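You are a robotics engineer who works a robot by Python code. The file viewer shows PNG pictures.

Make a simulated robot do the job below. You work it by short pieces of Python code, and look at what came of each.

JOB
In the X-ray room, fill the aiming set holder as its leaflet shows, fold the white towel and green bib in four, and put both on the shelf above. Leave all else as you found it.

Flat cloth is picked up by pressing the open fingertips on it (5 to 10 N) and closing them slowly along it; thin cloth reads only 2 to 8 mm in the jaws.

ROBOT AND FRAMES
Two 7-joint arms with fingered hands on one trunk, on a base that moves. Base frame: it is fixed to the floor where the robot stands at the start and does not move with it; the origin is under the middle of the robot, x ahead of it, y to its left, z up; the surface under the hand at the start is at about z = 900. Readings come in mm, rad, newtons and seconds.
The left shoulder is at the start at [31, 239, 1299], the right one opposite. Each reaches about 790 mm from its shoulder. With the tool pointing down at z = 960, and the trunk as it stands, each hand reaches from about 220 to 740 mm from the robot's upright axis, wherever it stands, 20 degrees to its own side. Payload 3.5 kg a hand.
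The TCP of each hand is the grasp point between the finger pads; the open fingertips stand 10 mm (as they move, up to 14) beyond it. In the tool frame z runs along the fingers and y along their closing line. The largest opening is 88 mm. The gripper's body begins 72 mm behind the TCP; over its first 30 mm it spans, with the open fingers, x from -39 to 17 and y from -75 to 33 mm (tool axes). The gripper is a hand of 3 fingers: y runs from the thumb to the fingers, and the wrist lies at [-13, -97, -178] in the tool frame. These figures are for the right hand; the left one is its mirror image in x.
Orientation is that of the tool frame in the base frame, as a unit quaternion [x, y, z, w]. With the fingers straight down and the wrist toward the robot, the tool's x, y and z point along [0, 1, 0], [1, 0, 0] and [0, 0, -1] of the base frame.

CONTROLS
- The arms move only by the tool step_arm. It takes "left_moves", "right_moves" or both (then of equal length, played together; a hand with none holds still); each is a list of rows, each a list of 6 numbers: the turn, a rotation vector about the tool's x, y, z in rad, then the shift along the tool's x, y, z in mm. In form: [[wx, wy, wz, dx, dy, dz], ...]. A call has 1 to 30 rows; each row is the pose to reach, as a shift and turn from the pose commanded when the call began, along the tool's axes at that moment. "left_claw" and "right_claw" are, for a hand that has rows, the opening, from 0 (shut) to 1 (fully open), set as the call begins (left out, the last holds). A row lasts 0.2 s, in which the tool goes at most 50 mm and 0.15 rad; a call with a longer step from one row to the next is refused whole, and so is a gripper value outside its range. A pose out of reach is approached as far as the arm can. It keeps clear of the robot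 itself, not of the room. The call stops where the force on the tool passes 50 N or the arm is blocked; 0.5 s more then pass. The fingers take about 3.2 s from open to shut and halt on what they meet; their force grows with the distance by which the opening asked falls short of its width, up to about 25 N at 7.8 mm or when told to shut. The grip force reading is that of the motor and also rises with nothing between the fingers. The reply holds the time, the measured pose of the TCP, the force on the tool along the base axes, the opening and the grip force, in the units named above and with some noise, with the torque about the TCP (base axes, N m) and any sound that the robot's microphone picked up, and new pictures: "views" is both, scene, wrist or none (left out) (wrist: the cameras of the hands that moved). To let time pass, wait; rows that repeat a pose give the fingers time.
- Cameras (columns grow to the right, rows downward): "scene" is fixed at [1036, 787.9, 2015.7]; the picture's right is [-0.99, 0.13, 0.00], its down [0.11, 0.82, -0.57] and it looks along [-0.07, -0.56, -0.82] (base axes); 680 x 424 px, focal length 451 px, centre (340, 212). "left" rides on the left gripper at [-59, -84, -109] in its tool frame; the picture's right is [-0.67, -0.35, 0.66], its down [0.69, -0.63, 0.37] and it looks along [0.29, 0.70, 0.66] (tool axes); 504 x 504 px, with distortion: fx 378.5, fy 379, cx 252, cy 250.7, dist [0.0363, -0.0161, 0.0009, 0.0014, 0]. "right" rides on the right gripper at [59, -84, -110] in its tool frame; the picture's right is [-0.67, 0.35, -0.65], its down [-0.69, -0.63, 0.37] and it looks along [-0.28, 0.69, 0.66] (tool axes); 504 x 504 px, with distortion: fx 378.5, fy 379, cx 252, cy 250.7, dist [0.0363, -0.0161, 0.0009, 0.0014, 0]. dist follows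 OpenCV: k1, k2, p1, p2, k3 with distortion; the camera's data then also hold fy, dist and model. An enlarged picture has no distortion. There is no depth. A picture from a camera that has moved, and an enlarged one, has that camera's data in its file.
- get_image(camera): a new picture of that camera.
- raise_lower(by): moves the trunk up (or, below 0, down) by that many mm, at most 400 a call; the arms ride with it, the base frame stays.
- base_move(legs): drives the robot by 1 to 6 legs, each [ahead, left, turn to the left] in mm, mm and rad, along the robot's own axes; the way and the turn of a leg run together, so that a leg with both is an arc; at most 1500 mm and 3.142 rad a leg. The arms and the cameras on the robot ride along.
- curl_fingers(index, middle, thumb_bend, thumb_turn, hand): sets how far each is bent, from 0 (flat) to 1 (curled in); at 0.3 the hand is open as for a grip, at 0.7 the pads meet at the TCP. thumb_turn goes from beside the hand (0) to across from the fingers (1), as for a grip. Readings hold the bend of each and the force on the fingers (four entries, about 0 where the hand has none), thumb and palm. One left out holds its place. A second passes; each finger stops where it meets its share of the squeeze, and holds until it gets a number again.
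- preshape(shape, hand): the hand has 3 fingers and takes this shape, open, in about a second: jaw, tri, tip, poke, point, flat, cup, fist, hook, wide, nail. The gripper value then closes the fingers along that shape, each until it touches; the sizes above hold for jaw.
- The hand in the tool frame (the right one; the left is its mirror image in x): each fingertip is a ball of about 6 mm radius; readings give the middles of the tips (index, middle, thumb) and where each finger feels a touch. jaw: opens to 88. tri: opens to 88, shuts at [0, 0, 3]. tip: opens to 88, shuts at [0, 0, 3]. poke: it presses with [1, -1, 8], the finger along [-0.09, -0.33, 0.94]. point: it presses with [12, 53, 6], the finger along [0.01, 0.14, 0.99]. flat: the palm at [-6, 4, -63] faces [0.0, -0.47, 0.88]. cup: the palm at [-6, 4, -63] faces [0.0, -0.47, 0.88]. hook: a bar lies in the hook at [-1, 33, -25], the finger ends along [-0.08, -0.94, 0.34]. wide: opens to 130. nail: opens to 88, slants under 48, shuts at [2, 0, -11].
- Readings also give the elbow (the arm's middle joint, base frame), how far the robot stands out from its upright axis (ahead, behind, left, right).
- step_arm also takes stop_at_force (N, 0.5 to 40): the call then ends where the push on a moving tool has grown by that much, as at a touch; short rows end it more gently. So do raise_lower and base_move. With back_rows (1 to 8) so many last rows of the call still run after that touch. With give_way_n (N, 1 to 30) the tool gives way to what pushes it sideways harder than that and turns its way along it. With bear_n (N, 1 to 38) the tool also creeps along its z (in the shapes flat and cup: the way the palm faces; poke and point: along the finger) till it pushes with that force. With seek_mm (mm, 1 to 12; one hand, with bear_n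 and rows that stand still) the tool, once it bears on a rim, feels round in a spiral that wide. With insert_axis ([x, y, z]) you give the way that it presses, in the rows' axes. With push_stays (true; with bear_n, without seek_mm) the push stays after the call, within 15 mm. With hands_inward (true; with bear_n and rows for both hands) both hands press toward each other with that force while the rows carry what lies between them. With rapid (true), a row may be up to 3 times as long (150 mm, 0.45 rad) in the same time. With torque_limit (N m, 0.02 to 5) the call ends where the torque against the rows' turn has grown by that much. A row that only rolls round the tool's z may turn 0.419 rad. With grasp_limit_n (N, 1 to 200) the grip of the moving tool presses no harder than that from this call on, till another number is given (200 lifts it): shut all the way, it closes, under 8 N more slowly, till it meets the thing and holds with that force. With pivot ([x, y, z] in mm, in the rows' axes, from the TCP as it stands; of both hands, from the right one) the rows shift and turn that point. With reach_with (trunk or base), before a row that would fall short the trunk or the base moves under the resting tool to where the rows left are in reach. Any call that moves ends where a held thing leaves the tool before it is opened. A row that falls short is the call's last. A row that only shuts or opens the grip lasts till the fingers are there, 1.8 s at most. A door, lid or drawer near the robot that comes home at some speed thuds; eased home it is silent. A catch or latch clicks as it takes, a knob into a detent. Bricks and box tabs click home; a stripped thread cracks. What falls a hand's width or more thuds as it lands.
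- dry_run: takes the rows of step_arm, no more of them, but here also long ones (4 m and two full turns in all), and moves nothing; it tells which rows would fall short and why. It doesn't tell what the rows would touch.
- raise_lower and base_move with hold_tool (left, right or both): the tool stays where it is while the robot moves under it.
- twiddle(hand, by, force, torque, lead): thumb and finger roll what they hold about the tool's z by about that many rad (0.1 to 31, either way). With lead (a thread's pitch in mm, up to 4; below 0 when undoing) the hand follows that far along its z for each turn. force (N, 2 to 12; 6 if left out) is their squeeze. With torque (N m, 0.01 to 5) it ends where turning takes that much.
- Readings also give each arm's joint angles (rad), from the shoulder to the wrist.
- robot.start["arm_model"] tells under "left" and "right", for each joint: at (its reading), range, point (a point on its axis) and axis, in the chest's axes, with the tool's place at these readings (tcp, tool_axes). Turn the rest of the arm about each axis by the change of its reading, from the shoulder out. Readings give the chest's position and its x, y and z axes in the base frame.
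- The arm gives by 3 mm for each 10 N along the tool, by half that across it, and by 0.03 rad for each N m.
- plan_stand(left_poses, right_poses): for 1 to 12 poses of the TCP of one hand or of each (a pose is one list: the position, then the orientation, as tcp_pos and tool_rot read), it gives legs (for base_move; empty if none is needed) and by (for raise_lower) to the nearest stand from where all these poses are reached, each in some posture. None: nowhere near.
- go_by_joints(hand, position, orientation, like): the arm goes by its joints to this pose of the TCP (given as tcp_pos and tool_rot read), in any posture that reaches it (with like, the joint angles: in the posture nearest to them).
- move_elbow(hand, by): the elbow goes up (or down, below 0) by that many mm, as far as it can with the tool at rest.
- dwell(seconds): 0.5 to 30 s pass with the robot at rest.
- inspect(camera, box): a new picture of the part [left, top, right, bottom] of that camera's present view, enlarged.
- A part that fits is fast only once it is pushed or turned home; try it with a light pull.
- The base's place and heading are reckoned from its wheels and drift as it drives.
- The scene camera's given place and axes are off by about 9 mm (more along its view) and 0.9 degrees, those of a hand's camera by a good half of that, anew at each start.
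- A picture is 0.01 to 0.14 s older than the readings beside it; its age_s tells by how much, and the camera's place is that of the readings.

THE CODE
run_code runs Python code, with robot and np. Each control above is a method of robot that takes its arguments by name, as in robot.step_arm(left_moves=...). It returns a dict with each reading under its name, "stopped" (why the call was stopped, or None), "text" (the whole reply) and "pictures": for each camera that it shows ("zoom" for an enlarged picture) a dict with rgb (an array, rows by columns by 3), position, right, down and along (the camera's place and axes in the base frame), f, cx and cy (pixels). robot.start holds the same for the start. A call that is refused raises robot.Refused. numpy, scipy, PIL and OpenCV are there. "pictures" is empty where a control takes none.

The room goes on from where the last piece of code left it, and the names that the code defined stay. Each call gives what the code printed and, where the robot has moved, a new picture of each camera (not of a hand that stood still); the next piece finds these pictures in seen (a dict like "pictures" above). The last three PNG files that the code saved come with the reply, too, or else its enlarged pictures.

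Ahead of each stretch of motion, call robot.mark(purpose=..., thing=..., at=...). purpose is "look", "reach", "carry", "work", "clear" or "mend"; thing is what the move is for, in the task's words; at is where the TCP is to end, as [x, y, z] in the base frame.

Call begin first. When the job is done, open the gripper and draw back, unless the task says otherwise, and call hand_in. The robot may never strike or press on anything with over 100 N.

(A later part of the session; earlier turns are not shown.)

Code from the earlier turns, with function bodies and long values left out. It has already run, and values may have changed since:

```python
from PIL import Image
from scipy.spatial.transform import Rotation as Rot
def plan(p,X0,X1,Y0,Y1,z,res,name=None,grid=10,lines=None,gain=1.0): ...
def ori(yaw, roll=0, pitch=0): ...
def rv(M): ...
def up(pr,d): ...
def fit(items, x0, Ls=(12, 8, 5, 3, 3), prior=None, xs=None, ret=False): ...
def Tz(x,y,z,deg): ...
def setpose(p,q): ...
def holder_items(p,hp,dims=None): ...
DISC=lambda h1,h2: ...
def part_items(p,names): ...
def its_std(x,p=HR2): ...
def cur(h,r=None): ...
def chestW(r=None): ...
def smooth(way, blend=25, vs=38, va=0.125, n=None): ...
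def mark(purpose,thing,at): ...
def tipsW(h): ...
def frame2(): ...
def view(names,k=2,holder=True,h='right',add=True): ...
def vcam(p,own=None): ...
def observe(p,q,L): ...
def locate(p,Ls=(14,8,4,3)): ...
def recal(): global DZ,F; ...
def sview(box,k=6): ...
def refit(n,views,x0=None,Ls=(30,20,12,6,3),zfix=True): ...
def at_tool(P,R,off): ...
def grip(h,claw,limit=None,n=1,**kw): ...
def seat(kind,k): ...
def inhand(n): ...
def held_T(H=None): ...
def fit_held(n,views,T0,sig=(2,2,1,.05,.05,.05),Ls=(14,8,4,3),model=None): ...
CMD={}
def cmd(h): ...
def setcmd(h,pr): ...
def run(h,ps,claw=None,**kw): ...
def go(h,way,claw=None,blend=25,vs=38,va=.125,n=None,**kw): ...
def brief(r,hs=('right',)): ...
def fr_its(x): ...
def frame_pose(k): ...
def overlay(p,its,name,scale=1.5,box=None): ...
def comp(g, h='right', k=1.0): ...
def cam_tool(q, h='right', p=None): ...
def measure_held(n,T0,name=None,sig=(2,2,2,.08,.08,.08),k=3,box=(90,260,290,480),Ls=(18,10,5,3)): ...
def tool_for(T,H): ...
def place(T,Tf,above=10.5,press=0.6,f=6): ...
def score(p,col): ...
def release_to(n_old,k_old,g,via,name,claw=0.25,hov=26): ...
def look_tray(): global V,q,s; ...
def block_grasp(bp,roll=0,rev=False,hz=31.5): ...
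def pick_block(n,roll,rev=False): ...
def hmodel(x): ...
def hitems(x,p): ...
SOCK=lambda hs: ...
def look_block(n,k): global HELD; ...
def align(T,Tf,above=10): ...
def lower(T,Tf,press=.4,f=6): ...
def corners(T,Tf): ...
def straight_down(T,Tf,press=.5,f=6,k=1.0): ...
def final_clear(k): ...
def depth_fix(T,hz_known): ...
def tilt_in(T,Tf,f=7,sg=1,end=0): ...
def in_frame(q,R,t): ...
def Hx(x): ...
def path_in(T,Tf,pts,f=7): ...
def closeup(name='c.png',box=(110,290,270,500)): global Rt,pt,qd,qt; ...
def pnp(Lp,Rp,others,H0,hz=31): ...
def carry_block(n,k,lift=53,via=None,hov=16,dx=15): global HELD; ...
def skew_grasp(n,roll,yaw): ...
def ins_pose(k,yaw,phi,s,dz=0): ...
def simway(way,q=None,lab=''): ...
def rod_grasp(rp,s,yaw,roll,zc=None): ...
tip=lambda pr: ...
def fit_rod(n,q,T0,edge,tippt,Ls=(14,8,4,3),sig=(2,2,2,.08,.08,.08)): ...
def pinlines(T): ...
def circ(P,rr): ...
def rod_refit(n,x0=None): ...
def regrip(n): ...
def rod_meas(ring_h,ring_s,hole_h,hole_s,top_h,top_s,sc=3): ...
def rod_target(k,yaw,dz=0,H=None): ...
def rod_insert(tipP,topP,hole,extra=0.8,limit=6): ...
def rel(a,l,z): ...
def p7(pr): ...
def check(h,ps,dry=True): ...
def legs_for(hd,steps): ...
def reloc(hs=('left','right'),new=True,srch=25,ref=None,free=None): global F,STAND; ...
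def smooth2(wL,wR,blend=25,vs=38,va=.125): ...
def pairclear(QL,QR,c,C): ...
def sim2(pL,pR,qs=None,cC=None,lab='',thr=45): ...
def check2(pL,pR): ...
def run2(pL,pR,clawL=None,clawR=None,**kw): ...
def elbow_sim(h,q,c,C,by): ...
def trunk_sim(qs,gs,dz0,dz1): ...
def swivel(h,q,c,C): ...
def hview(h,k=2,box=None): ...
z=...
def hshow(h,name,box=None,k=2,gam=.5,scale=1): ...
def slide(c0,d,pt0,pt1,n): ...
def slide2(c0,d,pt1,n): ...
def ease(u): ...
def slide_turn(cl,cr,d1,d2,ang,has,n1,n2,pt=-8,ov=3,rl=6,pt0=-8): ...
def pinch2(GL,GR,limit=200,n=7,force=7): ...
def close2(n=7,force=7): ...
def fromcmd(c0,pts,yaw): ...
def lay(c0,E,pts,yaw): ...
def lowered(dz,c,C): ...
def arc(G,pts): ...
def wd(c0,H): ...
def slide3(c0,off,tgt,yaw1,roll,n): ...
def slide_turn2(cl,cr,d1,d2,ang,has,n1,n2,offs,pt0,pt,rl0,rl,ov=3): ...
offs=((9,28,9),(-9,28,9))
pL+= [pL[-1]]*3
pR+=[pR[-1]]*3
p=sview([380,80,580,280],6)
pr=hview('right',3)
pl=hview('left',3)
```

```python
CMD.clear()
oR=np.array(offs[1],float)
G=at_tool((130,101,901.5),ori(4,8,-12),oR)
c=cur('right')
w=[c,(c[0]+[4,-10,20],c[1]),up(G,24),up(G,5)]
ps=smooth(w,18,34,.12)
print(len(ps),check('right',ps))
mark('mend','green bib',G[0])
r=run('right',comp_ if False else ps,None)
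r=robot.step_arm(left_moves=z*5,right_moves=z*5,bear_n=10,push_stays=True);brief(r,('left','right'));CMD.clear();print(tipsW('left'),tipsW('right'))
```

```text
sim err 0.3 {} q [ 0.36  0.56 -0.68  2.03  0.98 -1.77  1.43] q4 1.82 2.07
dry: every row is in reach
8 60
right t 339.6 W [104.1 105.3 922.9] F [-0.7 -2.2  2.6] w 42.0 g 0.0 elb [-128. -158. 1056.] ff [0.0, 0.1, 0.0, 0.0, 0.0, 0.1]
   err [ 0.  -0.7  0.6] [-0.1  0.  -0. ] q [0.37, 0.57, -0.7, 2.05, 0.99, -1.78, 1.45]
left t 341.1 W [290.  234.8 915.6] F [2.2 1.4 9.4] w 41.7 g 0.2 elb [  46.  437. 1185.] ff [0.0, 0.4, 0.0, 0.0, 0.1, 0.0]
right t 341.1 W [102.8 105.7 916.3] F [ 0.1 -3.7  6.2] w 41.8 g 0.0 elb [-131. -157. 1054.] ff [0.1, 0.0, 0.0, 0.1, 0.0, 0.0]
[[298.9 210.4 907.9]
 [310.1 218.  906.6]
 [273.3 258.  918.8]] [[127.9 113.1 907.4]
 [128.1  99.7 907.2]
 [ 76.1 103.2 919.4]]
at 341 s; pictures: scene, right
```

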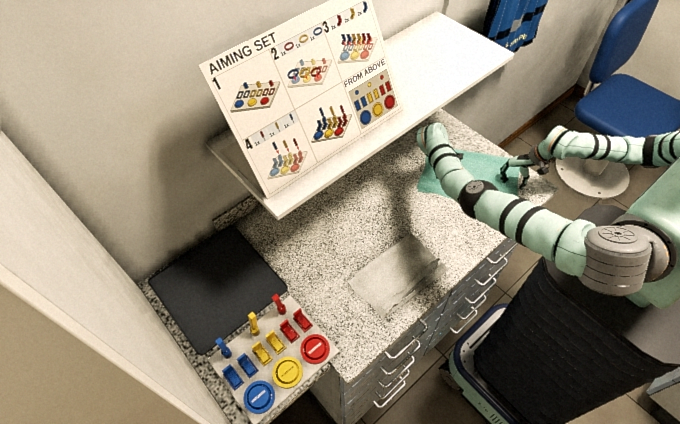

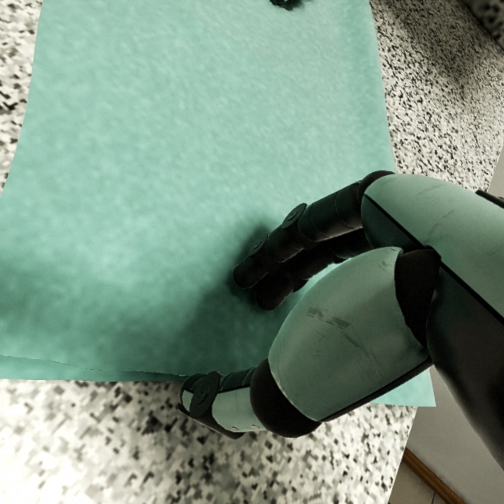

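```python
cl,cr=cur('left'),cur('right')
oL=np.array(offs[0],float)
fl=cl[0]+cl[1]@oL;fr=cr[0]+cr[1]@oR
pL=[];pR=[];n=10
for k in range(1,n+1):
    v=ease(k/n);Rz=lambda a:Rot.from_euler('z',a*v,degrees=True).as_matrix()
    d=np.array([-4,4,0.])*v
    pL.append(at_tool(fl+d,Rz(-10)@cl[1],oL));pR.append(at_tool(fl+d+Rz(-36)@(fr-fl),Rz(-24)@cr[1],oR))
pL+=[pL[-1]];pR+=[pR[-1]]
m=check2(pL,pR);print(m)
if m>20:
    mark('mend','green bib',pR[-1][0])
    r=run2(pL,pR,bear_n=10);print(tipsW('left'),tipsW('right'))
    p=sview([380,80,580,280],6)
    plan(p,-40,440,0,480,902,0.5,'a.png',grid=40)
    pr=hview('right',3);pl=hview('left',3)
    plan(pr,-40,440,0,480,902,0.5,'b.png',grid=40)
    plan(pl,-40,440,0,480,902,0.5,'c.png',grid=40)
```

```text
left err 0.4 {} margins [1.74 0.49 1.51 0.27 0.94 1.59 2.47] elbow [  44.  399. 1197.]
 right err 0.3 {} margins [1.48 0.44 1.7  0.52 1.92 0.66 0.92] elbow [-142.    0. 1012.]
 pair 80
dry: ['every row is in reach']
47
left t 343.6 W [289.6 241.8 916.9] F [ 2.  -0.6  8.3] w 41.7 g 0.0 elb [  45.  415. 1192.] ff [0.0, 0.3, 0.1, 0.0, 0.0, 0.0]
right t 343.6 W [ 68.5 249.4 916.1] F [ 1.  -4.4  6.4] w 41.5 g 0.1 elb [-147.    7. 1011.] ff [0.0, 0.1, 0.0, 0.1, 0.0, 0.0]
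   left err [ 0.2 -0.1  1.3] [-0.2 -0.1  0.2] q [1.21, 0.14, -0.99, 0.42, 1.9, -1.27, -0.46]
   right err [-0.7  0.8 -0.2] [-0.2  0.4 -0.1] q [0.32, 0.01, -0.85, 1.85, 0.63, -2.22, 2.06]
[[294.2 216.3 909.3]
 [307.  221.2 906.6]
 [277.  267.5 920. ]] [[ 96.1 246.9 908.8]
 [ 89.3 233.3 907.7]
 [ 43.1 257.9 919.4]]
at 344 s; pictures: scene, right, left, a.png, b.png, c.png
```

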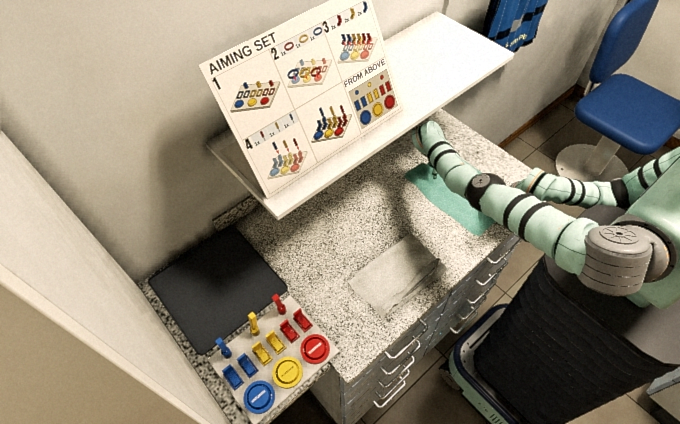

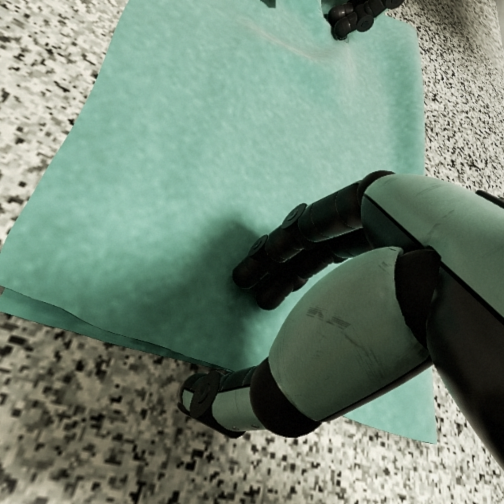

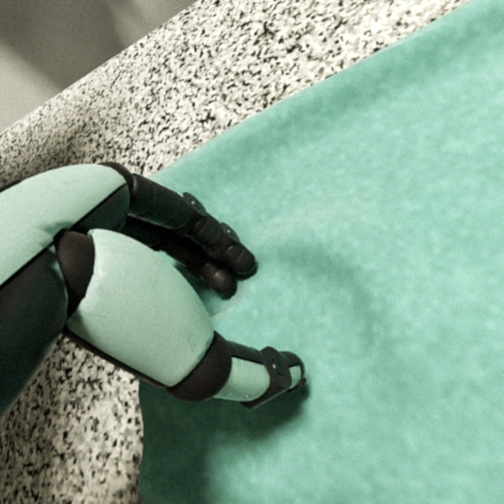

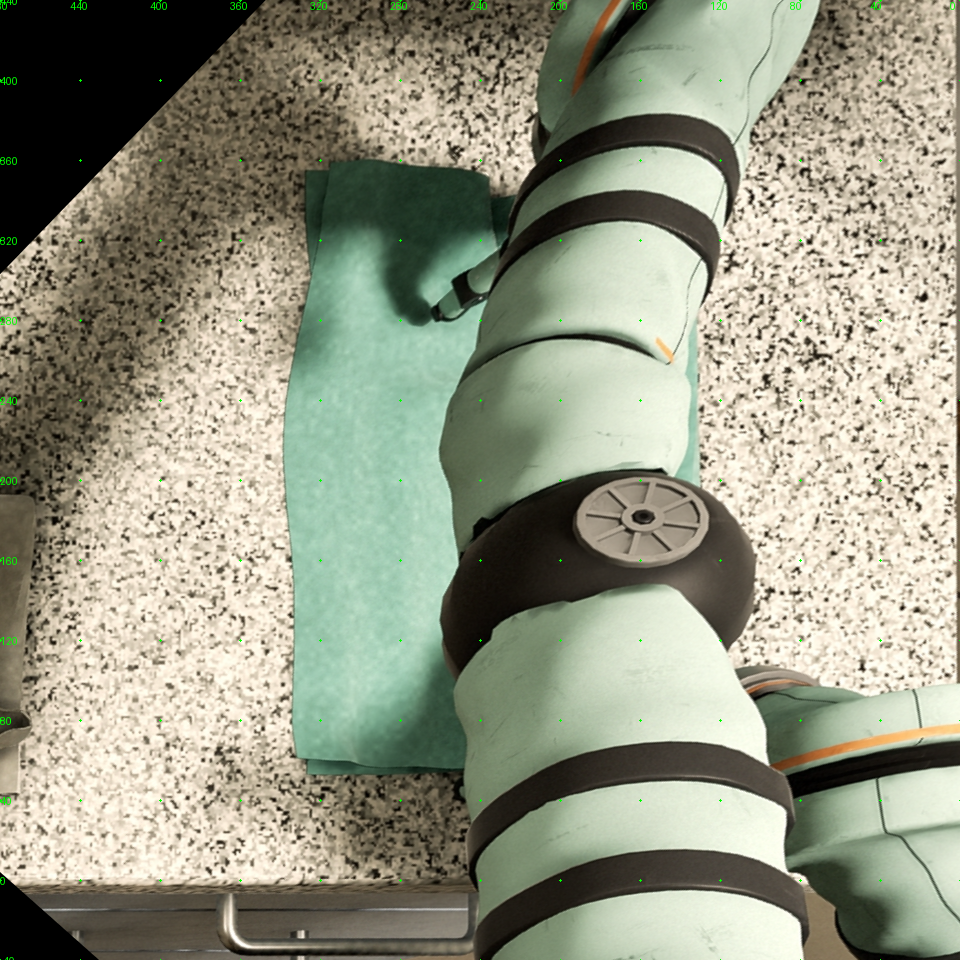

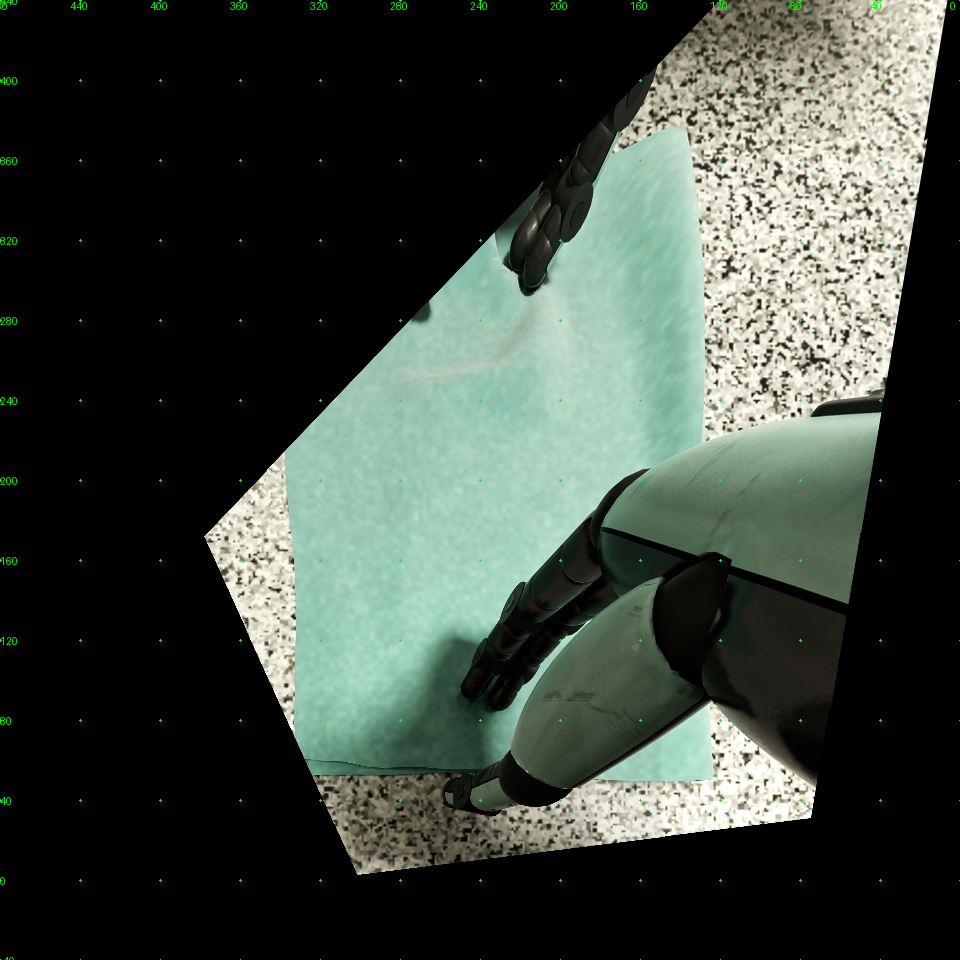

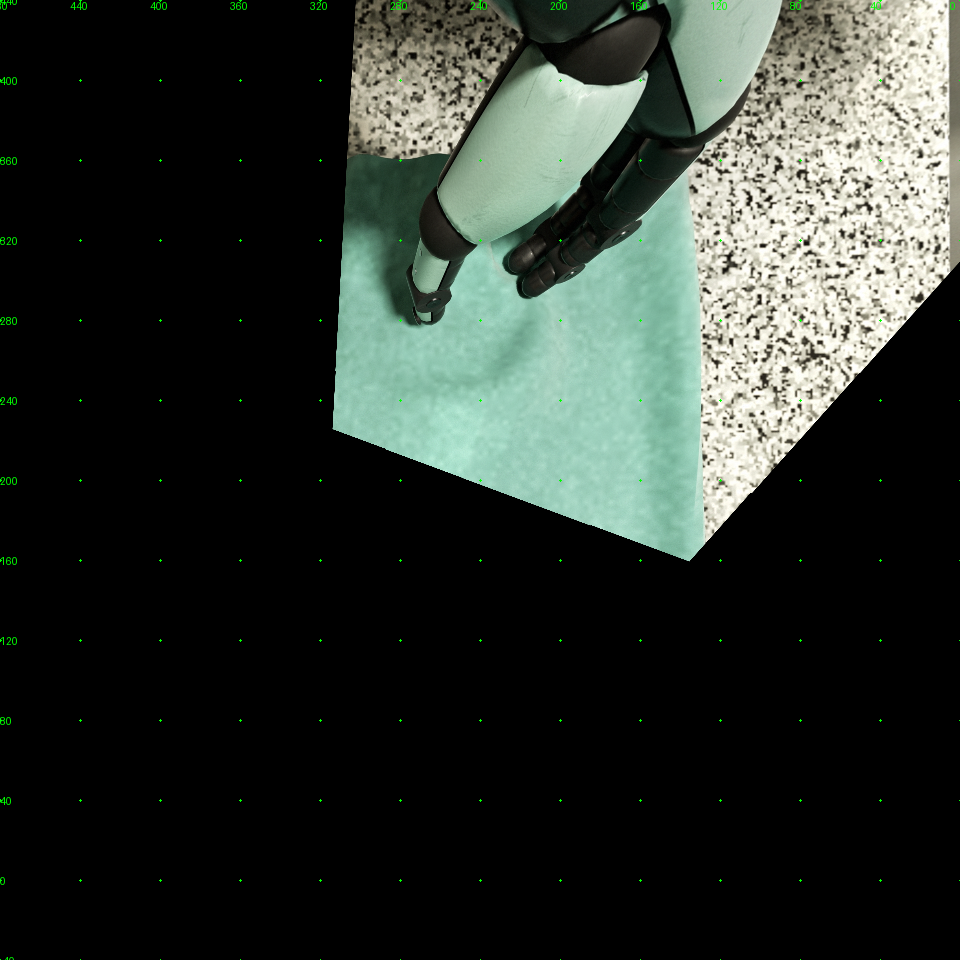

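```python
CMD.clear()
cl,cr=cur('left'),cur('right')
HL=(np.array([334,304,940.]),ori(-14));HR=(np.array([340,153,940.]),ori(14))
wL=[cl,(cl[0]+[0,3,24],cl[1]),(np.array([315,290,948.]),ori(-30,-3,-5)),HL]
wR=[cr,(cr[0]+[6,-4,26],cr[1]),(np.array([200,165,952.]),ori(4,3,-4)),HR]
pL,pR=smooth2(wL,wR,25,36,.12)
print(len(pL));m=check2(pL,pR);print(m)
```

```text
11
 left err 0.3 {'shelf': (21, 3, 3)} margins [1.76 0.56 1.34 0.41 0.96 1.57 1.92] elbow [  38.  528. 1190.]
 right err 0.3 {'shelf': (44, 3, 10)} margins [1.48 0.4  1.75 0.68 2.01 0.59 0.95] elbow [  13.  -45. 1138.]
 pair 27
dry: ['every row is in reach']
21
at 344 s; pictures: scene
```

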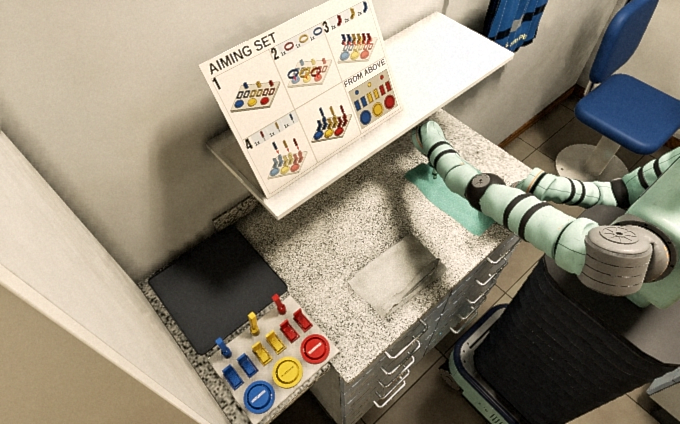

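```python
wL=[cl,(cl[0]+[-2,5,19],cl[1]),(np.array([306,292,941.]),ori(-30,-3,-3)),HL]
pL,pR=smooth2(wL,wR,25,36,.12)
m=check2(pL,pR);print(m)
if m>20:
    mark('reach','green bib',HL[0])
    r=run2(pL,pR,.32,.32)
    p=sview([380,80,580,280],6)
    plan(p,0,440,40,440,902,0.5,'a.png',grid=20)
    pr=hview('right',3);pl=hview('left',3)
    plan(pr,200,440,80,380,902,0.3,'b.png',grid=20)
    plan(pl,200,440,80,380,902,0.3,'c.png',grid=20)
```

```text
left err 0.2 {'shelf': (27, 3, 1)} margins [1.76 0.57 1.37 0.44 0.97 1.57 1.93] elbow [  37.  528. 1185.]
 right err 0.3 {'shelf': (44, 3, 10)} margins [1.48 0.4  1.75 0.68 2.01 0.59 0.95] elbow [  13.  -45. 1138.]
 pair 27
dry: ['every row is in reach']
27
left t 346.3 W [332.7 306.2 936.6] F [-0.2  0.5 -0.8] w 28.1 g 0.0 elb [  33.  531. 1179.] ff [0.1, 0.1, 0.1, 0.0, 0.0, 0.0]
right t 346.3 W [341.4 153.3 939.1] F [ 1.4 -1.   0.3] w 28.9 g 0.2 elb [  11.  -48. 1135.] ff [0.0, 0.0, 0.1, 0.0, 0.1, 0.0]
   left err [-1.3  2.2 -3.4] [ 0.5  0.5 -0.1] q [1.06, 0.5, -1.15, 1.16, 1.02, -1.05, 1.06]
   right err [ 1.4  0.3 -0.9] [ 0.2 -0.4 -0.2] q [0.93, 0.3, -0.77, 1.07, 0.84, -1.17, 0.86]
at 346 s; pictures: scene, right, left, a.png, b.png, c.png
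```

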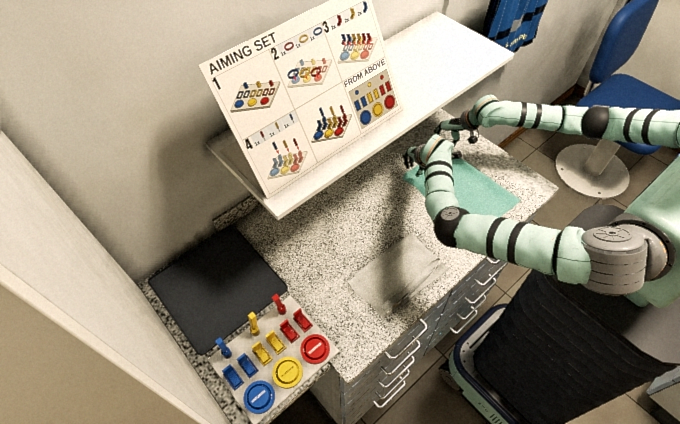

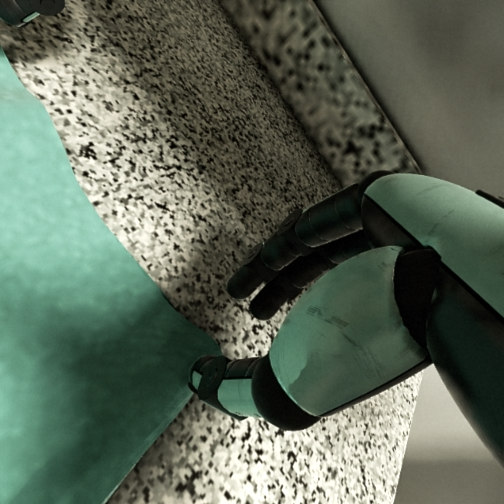

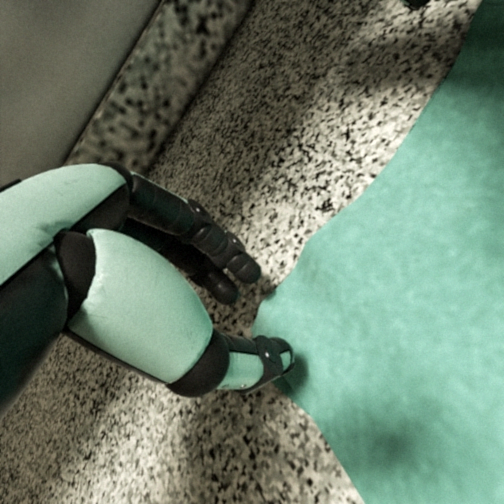

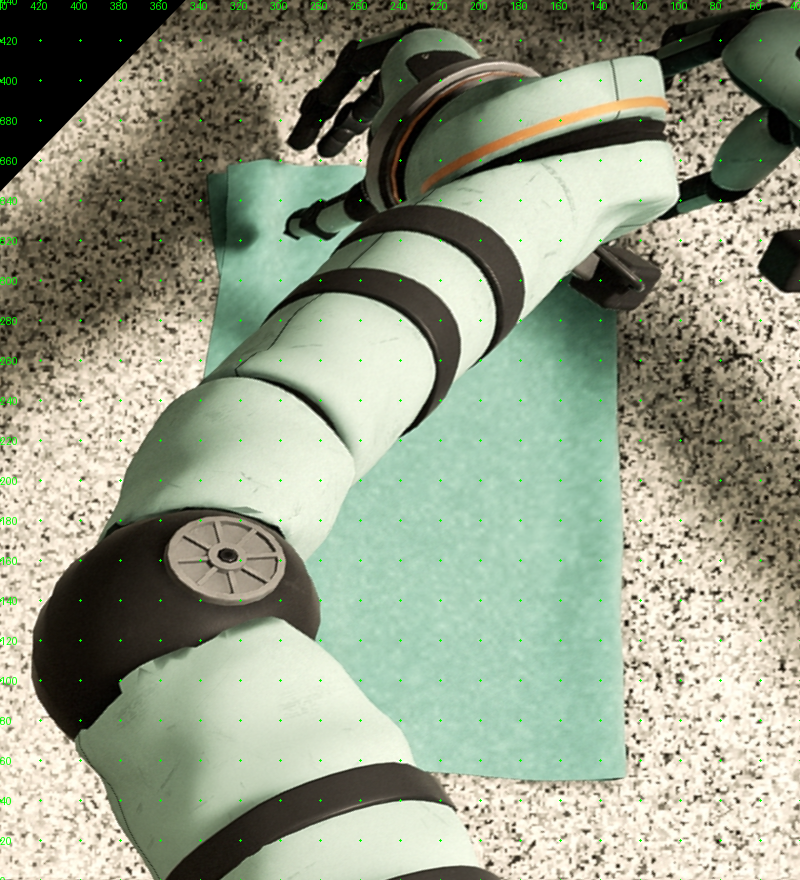

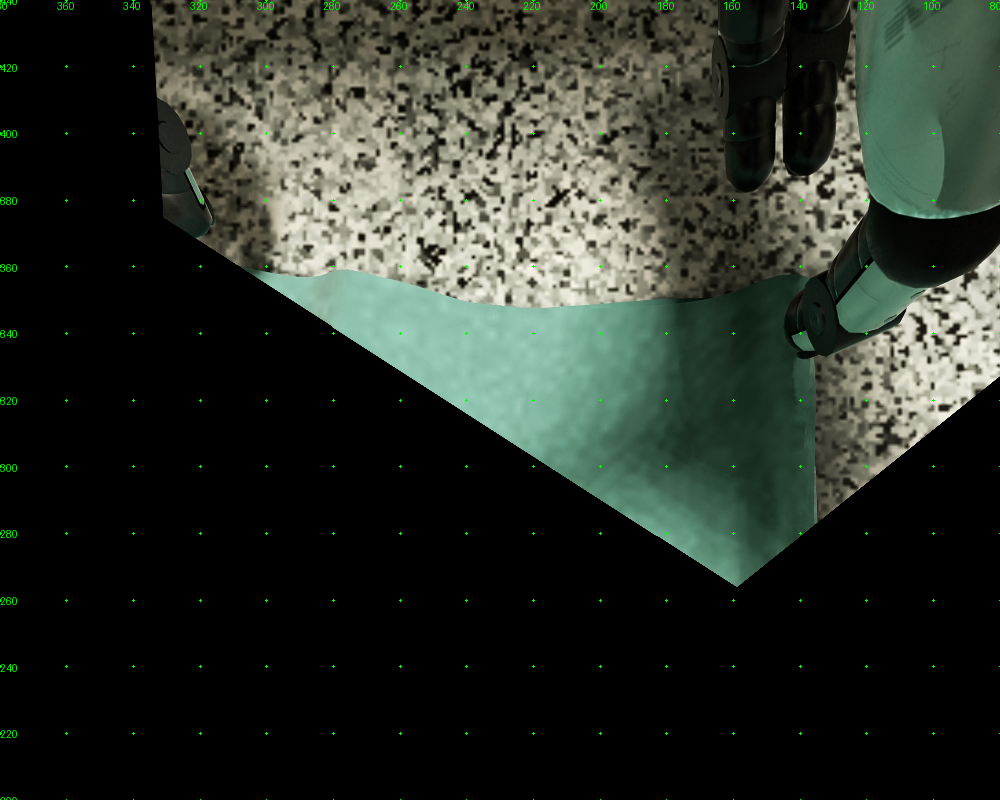

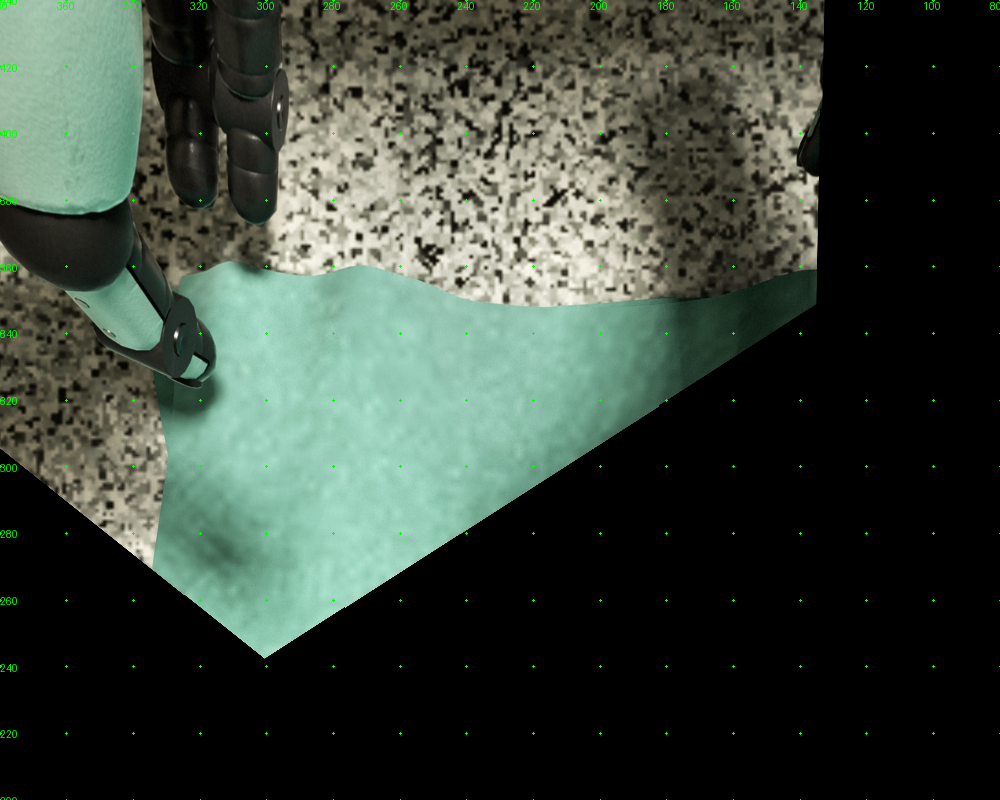

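```python
GL=(np.array([338,309,910.]),ori(-14));GR=(np.array([333.5,153,910.]),ori(14))
mark('reach','green bib',GL[0])
r=pinch2(GL,GR,force=8)
print(r['left_force'] if 'left_force' in r else [k for k in r if 'force' in k])
```

```text
left t 347.5 W [338.5 309.1 915.7] F [-0.5  0.8 -0.9] w 28.1 g 0.0 elb [  31.  523. 1170.] ff [0.0, 0.0, 0.0, 0.1, 0.0, 0.0]
right t 347.5 W [333.5 153.  914.5] F [ 1.1 -1.1  2.9] w 28.9 g 0.0 elb [   4.  -45. 1125.] ff [0.1, 0.0, 0.0, 0.0, 0.1, 0.1]
   left err [ 0.5  0.1 -0.3] [ 0.1 -0.  -0.1] q [1.04, 0.47, -1.15, 1.08, 0.98, -0.97, 1.02]
   right err [ 0.9  0.2 -2.2] [-0.1 -0.3 -0.3] q [0.9, 0.29, -0.78, 1.04, 0.79, -1.13, 0.85]
left t 348.9 W [338.1 308.5 910.4] F [0.  1.3 9.7] w 27.4 g 0.1 elb [  31.  518. 1167.] ff [0.0, 0.1, 0.0, 0.1, 0.1, 0.1]
right t 348.9 W [332.8 153.1 910.4] F [ 1.2 -0.9  4.2] w 29.1 g 0.1 elb [   5.  -42. 1125.] ff [0.0, 0.1, 0.1, 0.1, 0.0, 0.0]
[[356.9 299.  906.9]
 [359.4 312.9 907.1]
 [318.3 314.6 907.6]] [[350.6 162.5 907.5]
 [354.3 149.  907.8]
 [313.3 149.3 908.8]]
['left_wrist_force', 'left_mean force', 'left_grip_force', 'left_finger forces', 'right_wrist_force', 'right_mean force', 'right_grip_force', 'right_finger forces']
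at 349 s; pictures: scene, right, left
```

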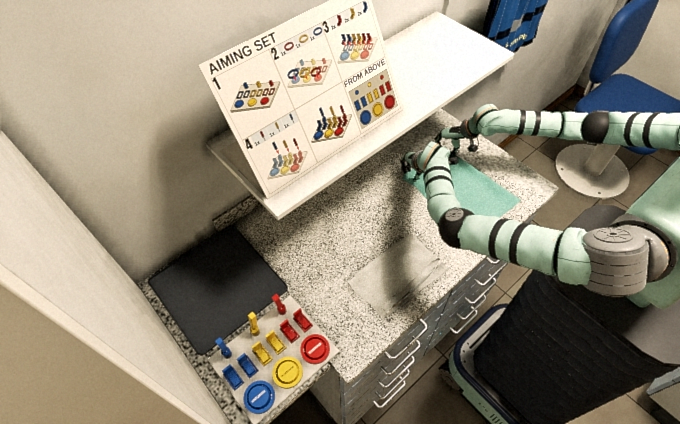

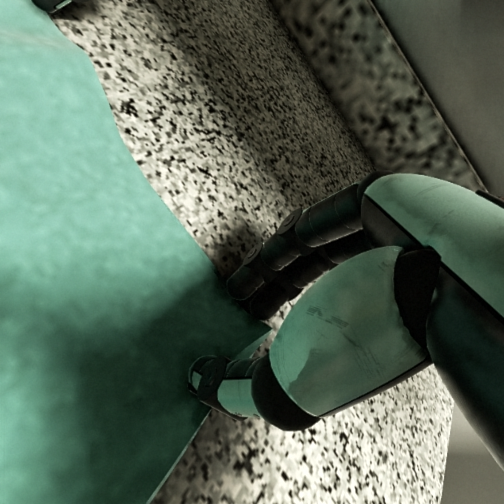

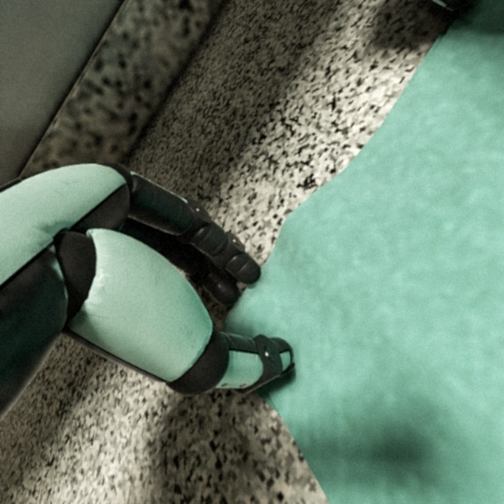

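```python
r=robot.step_arm(left_moves=z*2,right_moves=z*2,bear_n=9);brief(r,('left','right'));print(tipsW('left'),tipsW('right'))
r=close2(7,8)
p=sview([380,80,580,280],6)
plan(p,0,440,40,440,902,0.5,'a.png',grid=20)
hshow('left','b.png',[150,170,400,420],4,1.3);hshow('right','c.png',[110,190,360,440],4,1.5)
```

```text
left t 349.8 W [337.8 308.7 910.3] F [0.3 1.9 6.3] w 27.5 g 0.1 elb [  31.  518. 1167.] ff [0.0, 0.0, 0.1, 0.0, 0.0, 0.1]
right t 349.8 W [333.1 153.6 910.8] F [ 0.7 -1.8  9.9] w 26.5 g 0.0 elb [   5.  -42. 1126.] ff [0.1, 0.0, 0.0, 0.0, 0.1, 0.0]
[[356.  299.  907.6]
 [359.  313.1 907. ]
 [318.7 313.4 907.4]] [[350.4 163.  906.9]
 [354.6 149.5 908.2]
 [312.7 148.4 908.2]]
left t 353.0 W [338.  308.4 910.5] F [ 0.3 -0.6  7.3] w 0.0 g 24.6 elb [  31.  518. 1167.] ff [0.1, 0.1, 0.0, 0.1, 0.1, 0.0]
right t 353.0 W [332.7 154.4 911.1] F [ 0.7 -0.6 11.3] w 0.0 g 25.1 elb [   6.  -42. 1125.] ff [0.1, 0.1, 0.0, 0.0, 0.0, 0.1]
[[338.9 303.1 908.2]
 [341.9 316.2 906.6]
 [330.2 310.3 907.6]] [[333.7 159.9 907.7]
 [337.  144.9 907. ]
 [325.  150.8 907.8]]
at 356 s; pictures: scene, right, left, a.png, b.png, c.png
```

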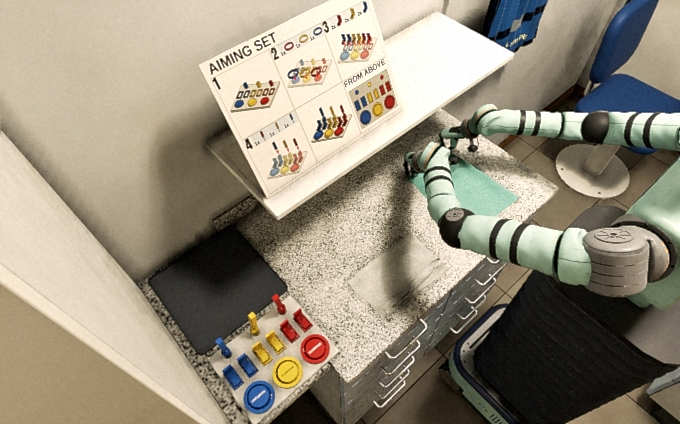

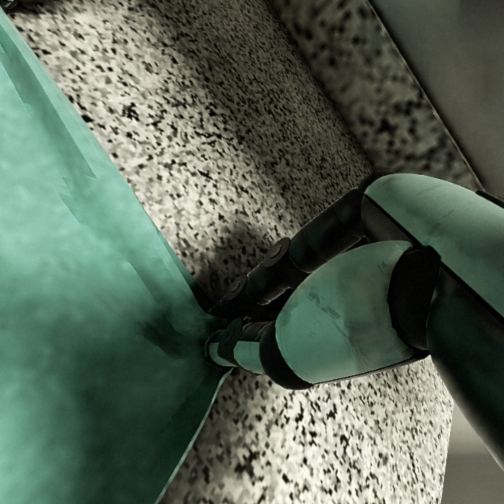

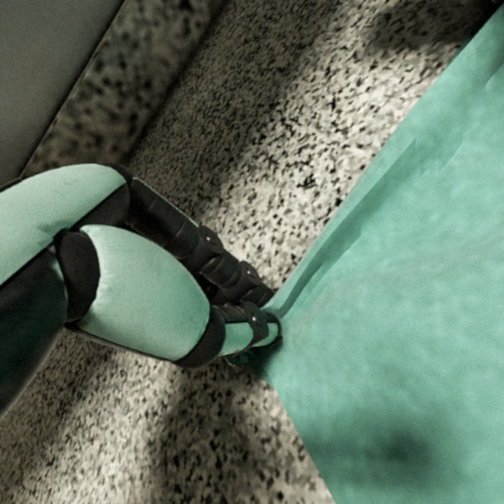

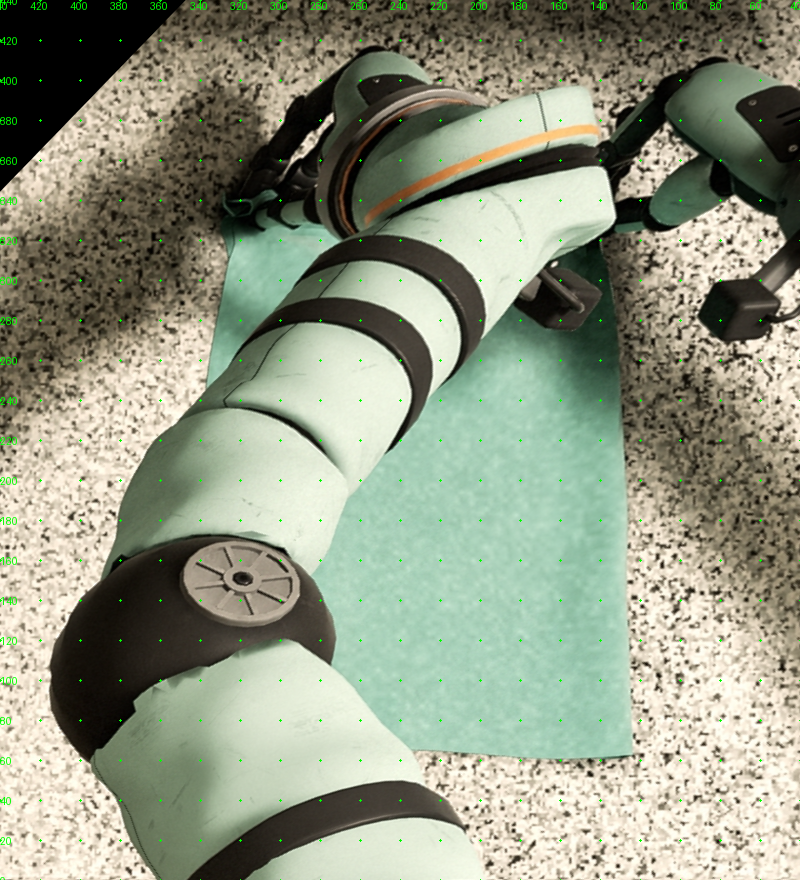

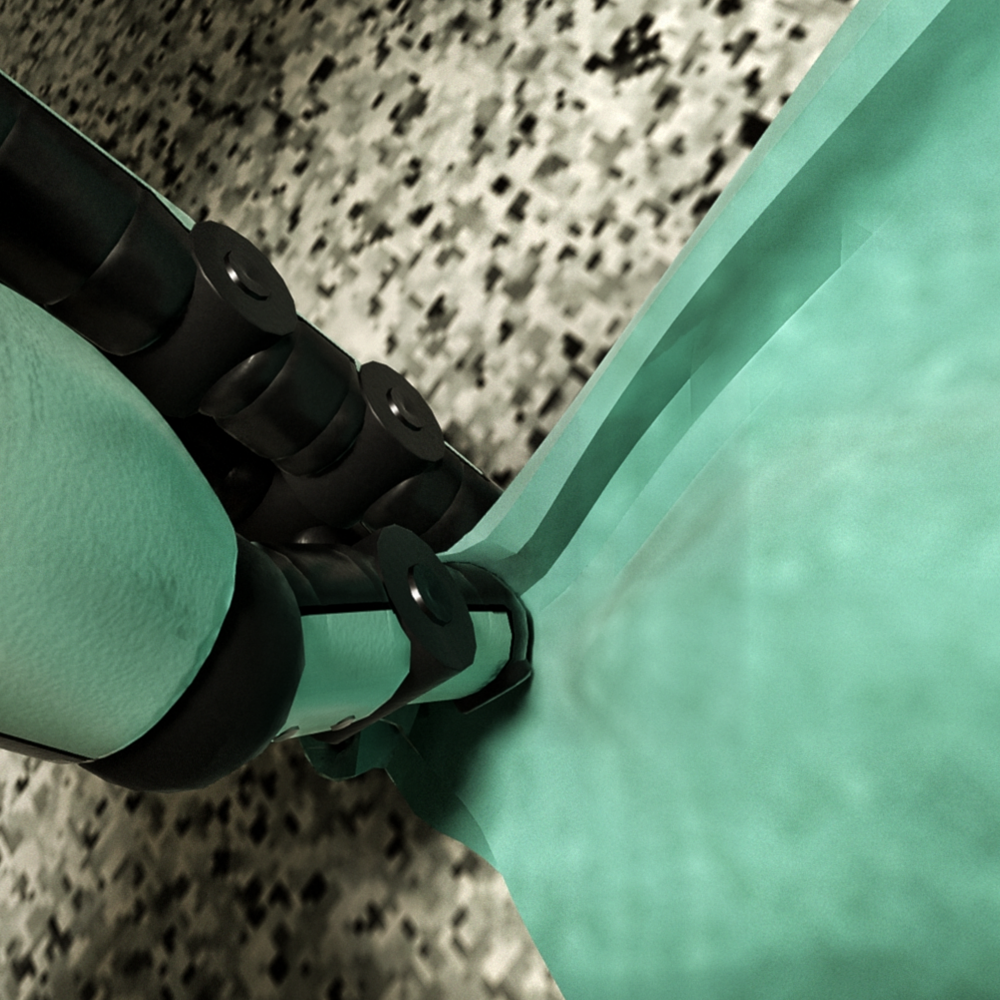

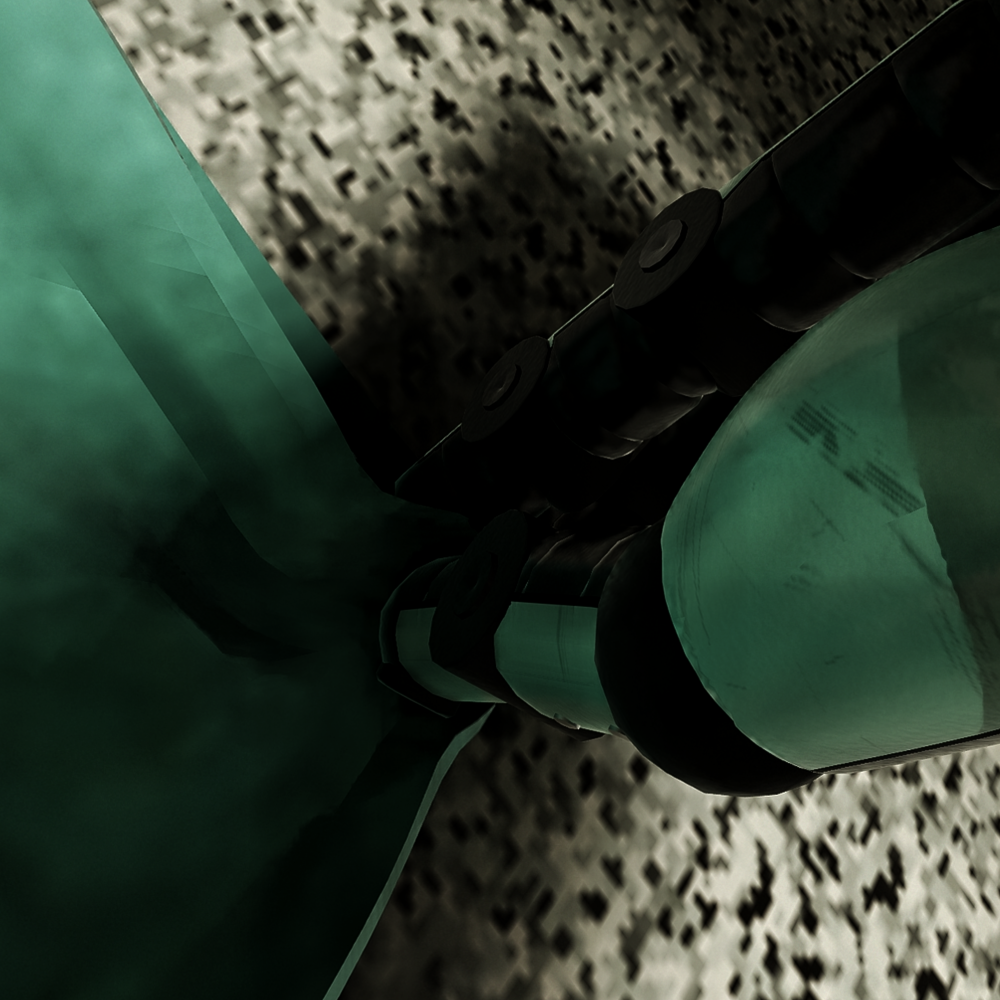

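```python
CMD.clear()
cl,cr=cur('left'),cur('right')
EL=(np.array([98,304,925.]),ori(-14,0,38));ER=(np.array([94,149.5,925.]),ori(14,0,38))
pts=[(215,952,6,.1),(125,1022,24,.4),(28,942,38,1)]
wL=lay(cl,EL,pts,-14);wR=lay(cr,ER,pts,14)
pL,pR=smooth2(wL[:-1],wR[:-1],40,24,.1)
print(len(pL));m=check2(pL,pR);print(m)
for a,b in zip(pL,pR):print(a[0],b[0])
```

```text
14
 left err 0.4 {'counter': (43, 9, 13)} margins [1.53 0.87 1.35 0.47 1.91 1.53 1.12] elbow [-132.  633. 1071.]
 right err 0.1 {'counter': (43, 9, 13)} margins [1.27 0.69 1.64 0.49 2.09 1.52 1.51] elbow [-211. -149. 1026.]
 pair 30
dry: ['every row is in reach']
30
[334.2 308.4 916.7] [329.1 154.3 917.3]
[323.  308.2 935.4] [318.1 154.1 936.1]
[309.7 308.  952.6] [305.  153.8 953.4]
[293.5 307.7 967.2] [288.8 153.5 967.7]
[276.3 307.5 980.6] [271.6 153.3 981.1]
[259.1 307.2 994. ] [254.5 153.  994.4]
[ 240.7  306.9 1005.7] [ 236.2  152.7 1005.9]
[ 219.5  306.5 1009.1] [ 215.   152.2 1009. ]
[ 199.2  306.  1001.7] [ 194.9  151.7 1001.4]
[182.1 305.5 988.2] [177.8 151.2 988. ]
[165.3 305.1 974.4] [161.1 150.7 974.2]
[148.4 304.6 960.5] [144.3 150.2 960.4]
[131.6 304.2 946.6] [127.6 149.7 946.6]
[126. 304. 942.] [122.  149.5 942. ]
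at 359 s; pictures: scene
```

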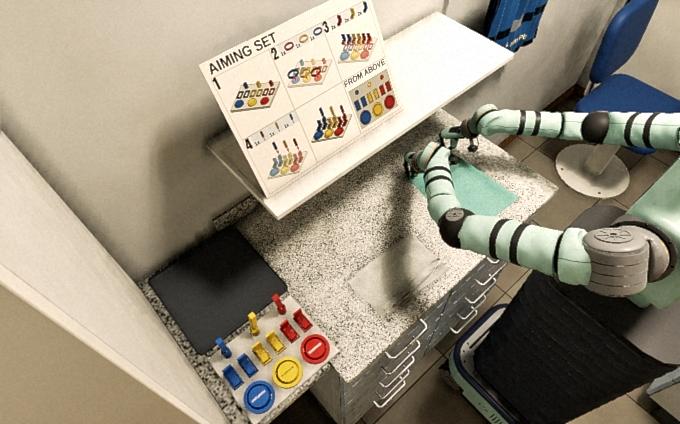

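```python
mark('work','green bib',EL[0])
r=run2(pL,pR)
p=sview([380,80,580,280],6)
Image.fromarray(p['rgb']).save('a.png')
hshow('left','b.png',[0,0,504,504],2,1.2);hshow('right','c.png',[0,0,504,504],2,1.2)
```

```text
left t 362.3 W [126.5 303.7 938.8] F [ 0.9 -1.1  0. ] w 0.0 g 25.3 elb [-134.  632. 1068.] ff [0.0, 0.0, 0.0, 0.0, 0.0, 0.0]
right t 362.3 W [122.4 147.8 938.9] F [ 3.3 -1.6 -1.4] w 0.0 g 24.7 elb [-216. -150. 1024.] ff [0.0, 0.1, 0.1, 0.1, 0.0, 0.1]
   left err [ 0.5 -0.3 -3.2] [-0.2  0.   0.1] q [0.37, 0.71, -1.21, 2.07, -0.41, -1.28, 1.88]
   right err [ 0.4 -1.7 -3.1] [0.  0.1 0.4] q [0.09, 0.53, -0.91, 2.06, -0.5, -0.97, 1.46]
at 362 s; pictures: scene, right, left, a.png, b.png, c.png
```

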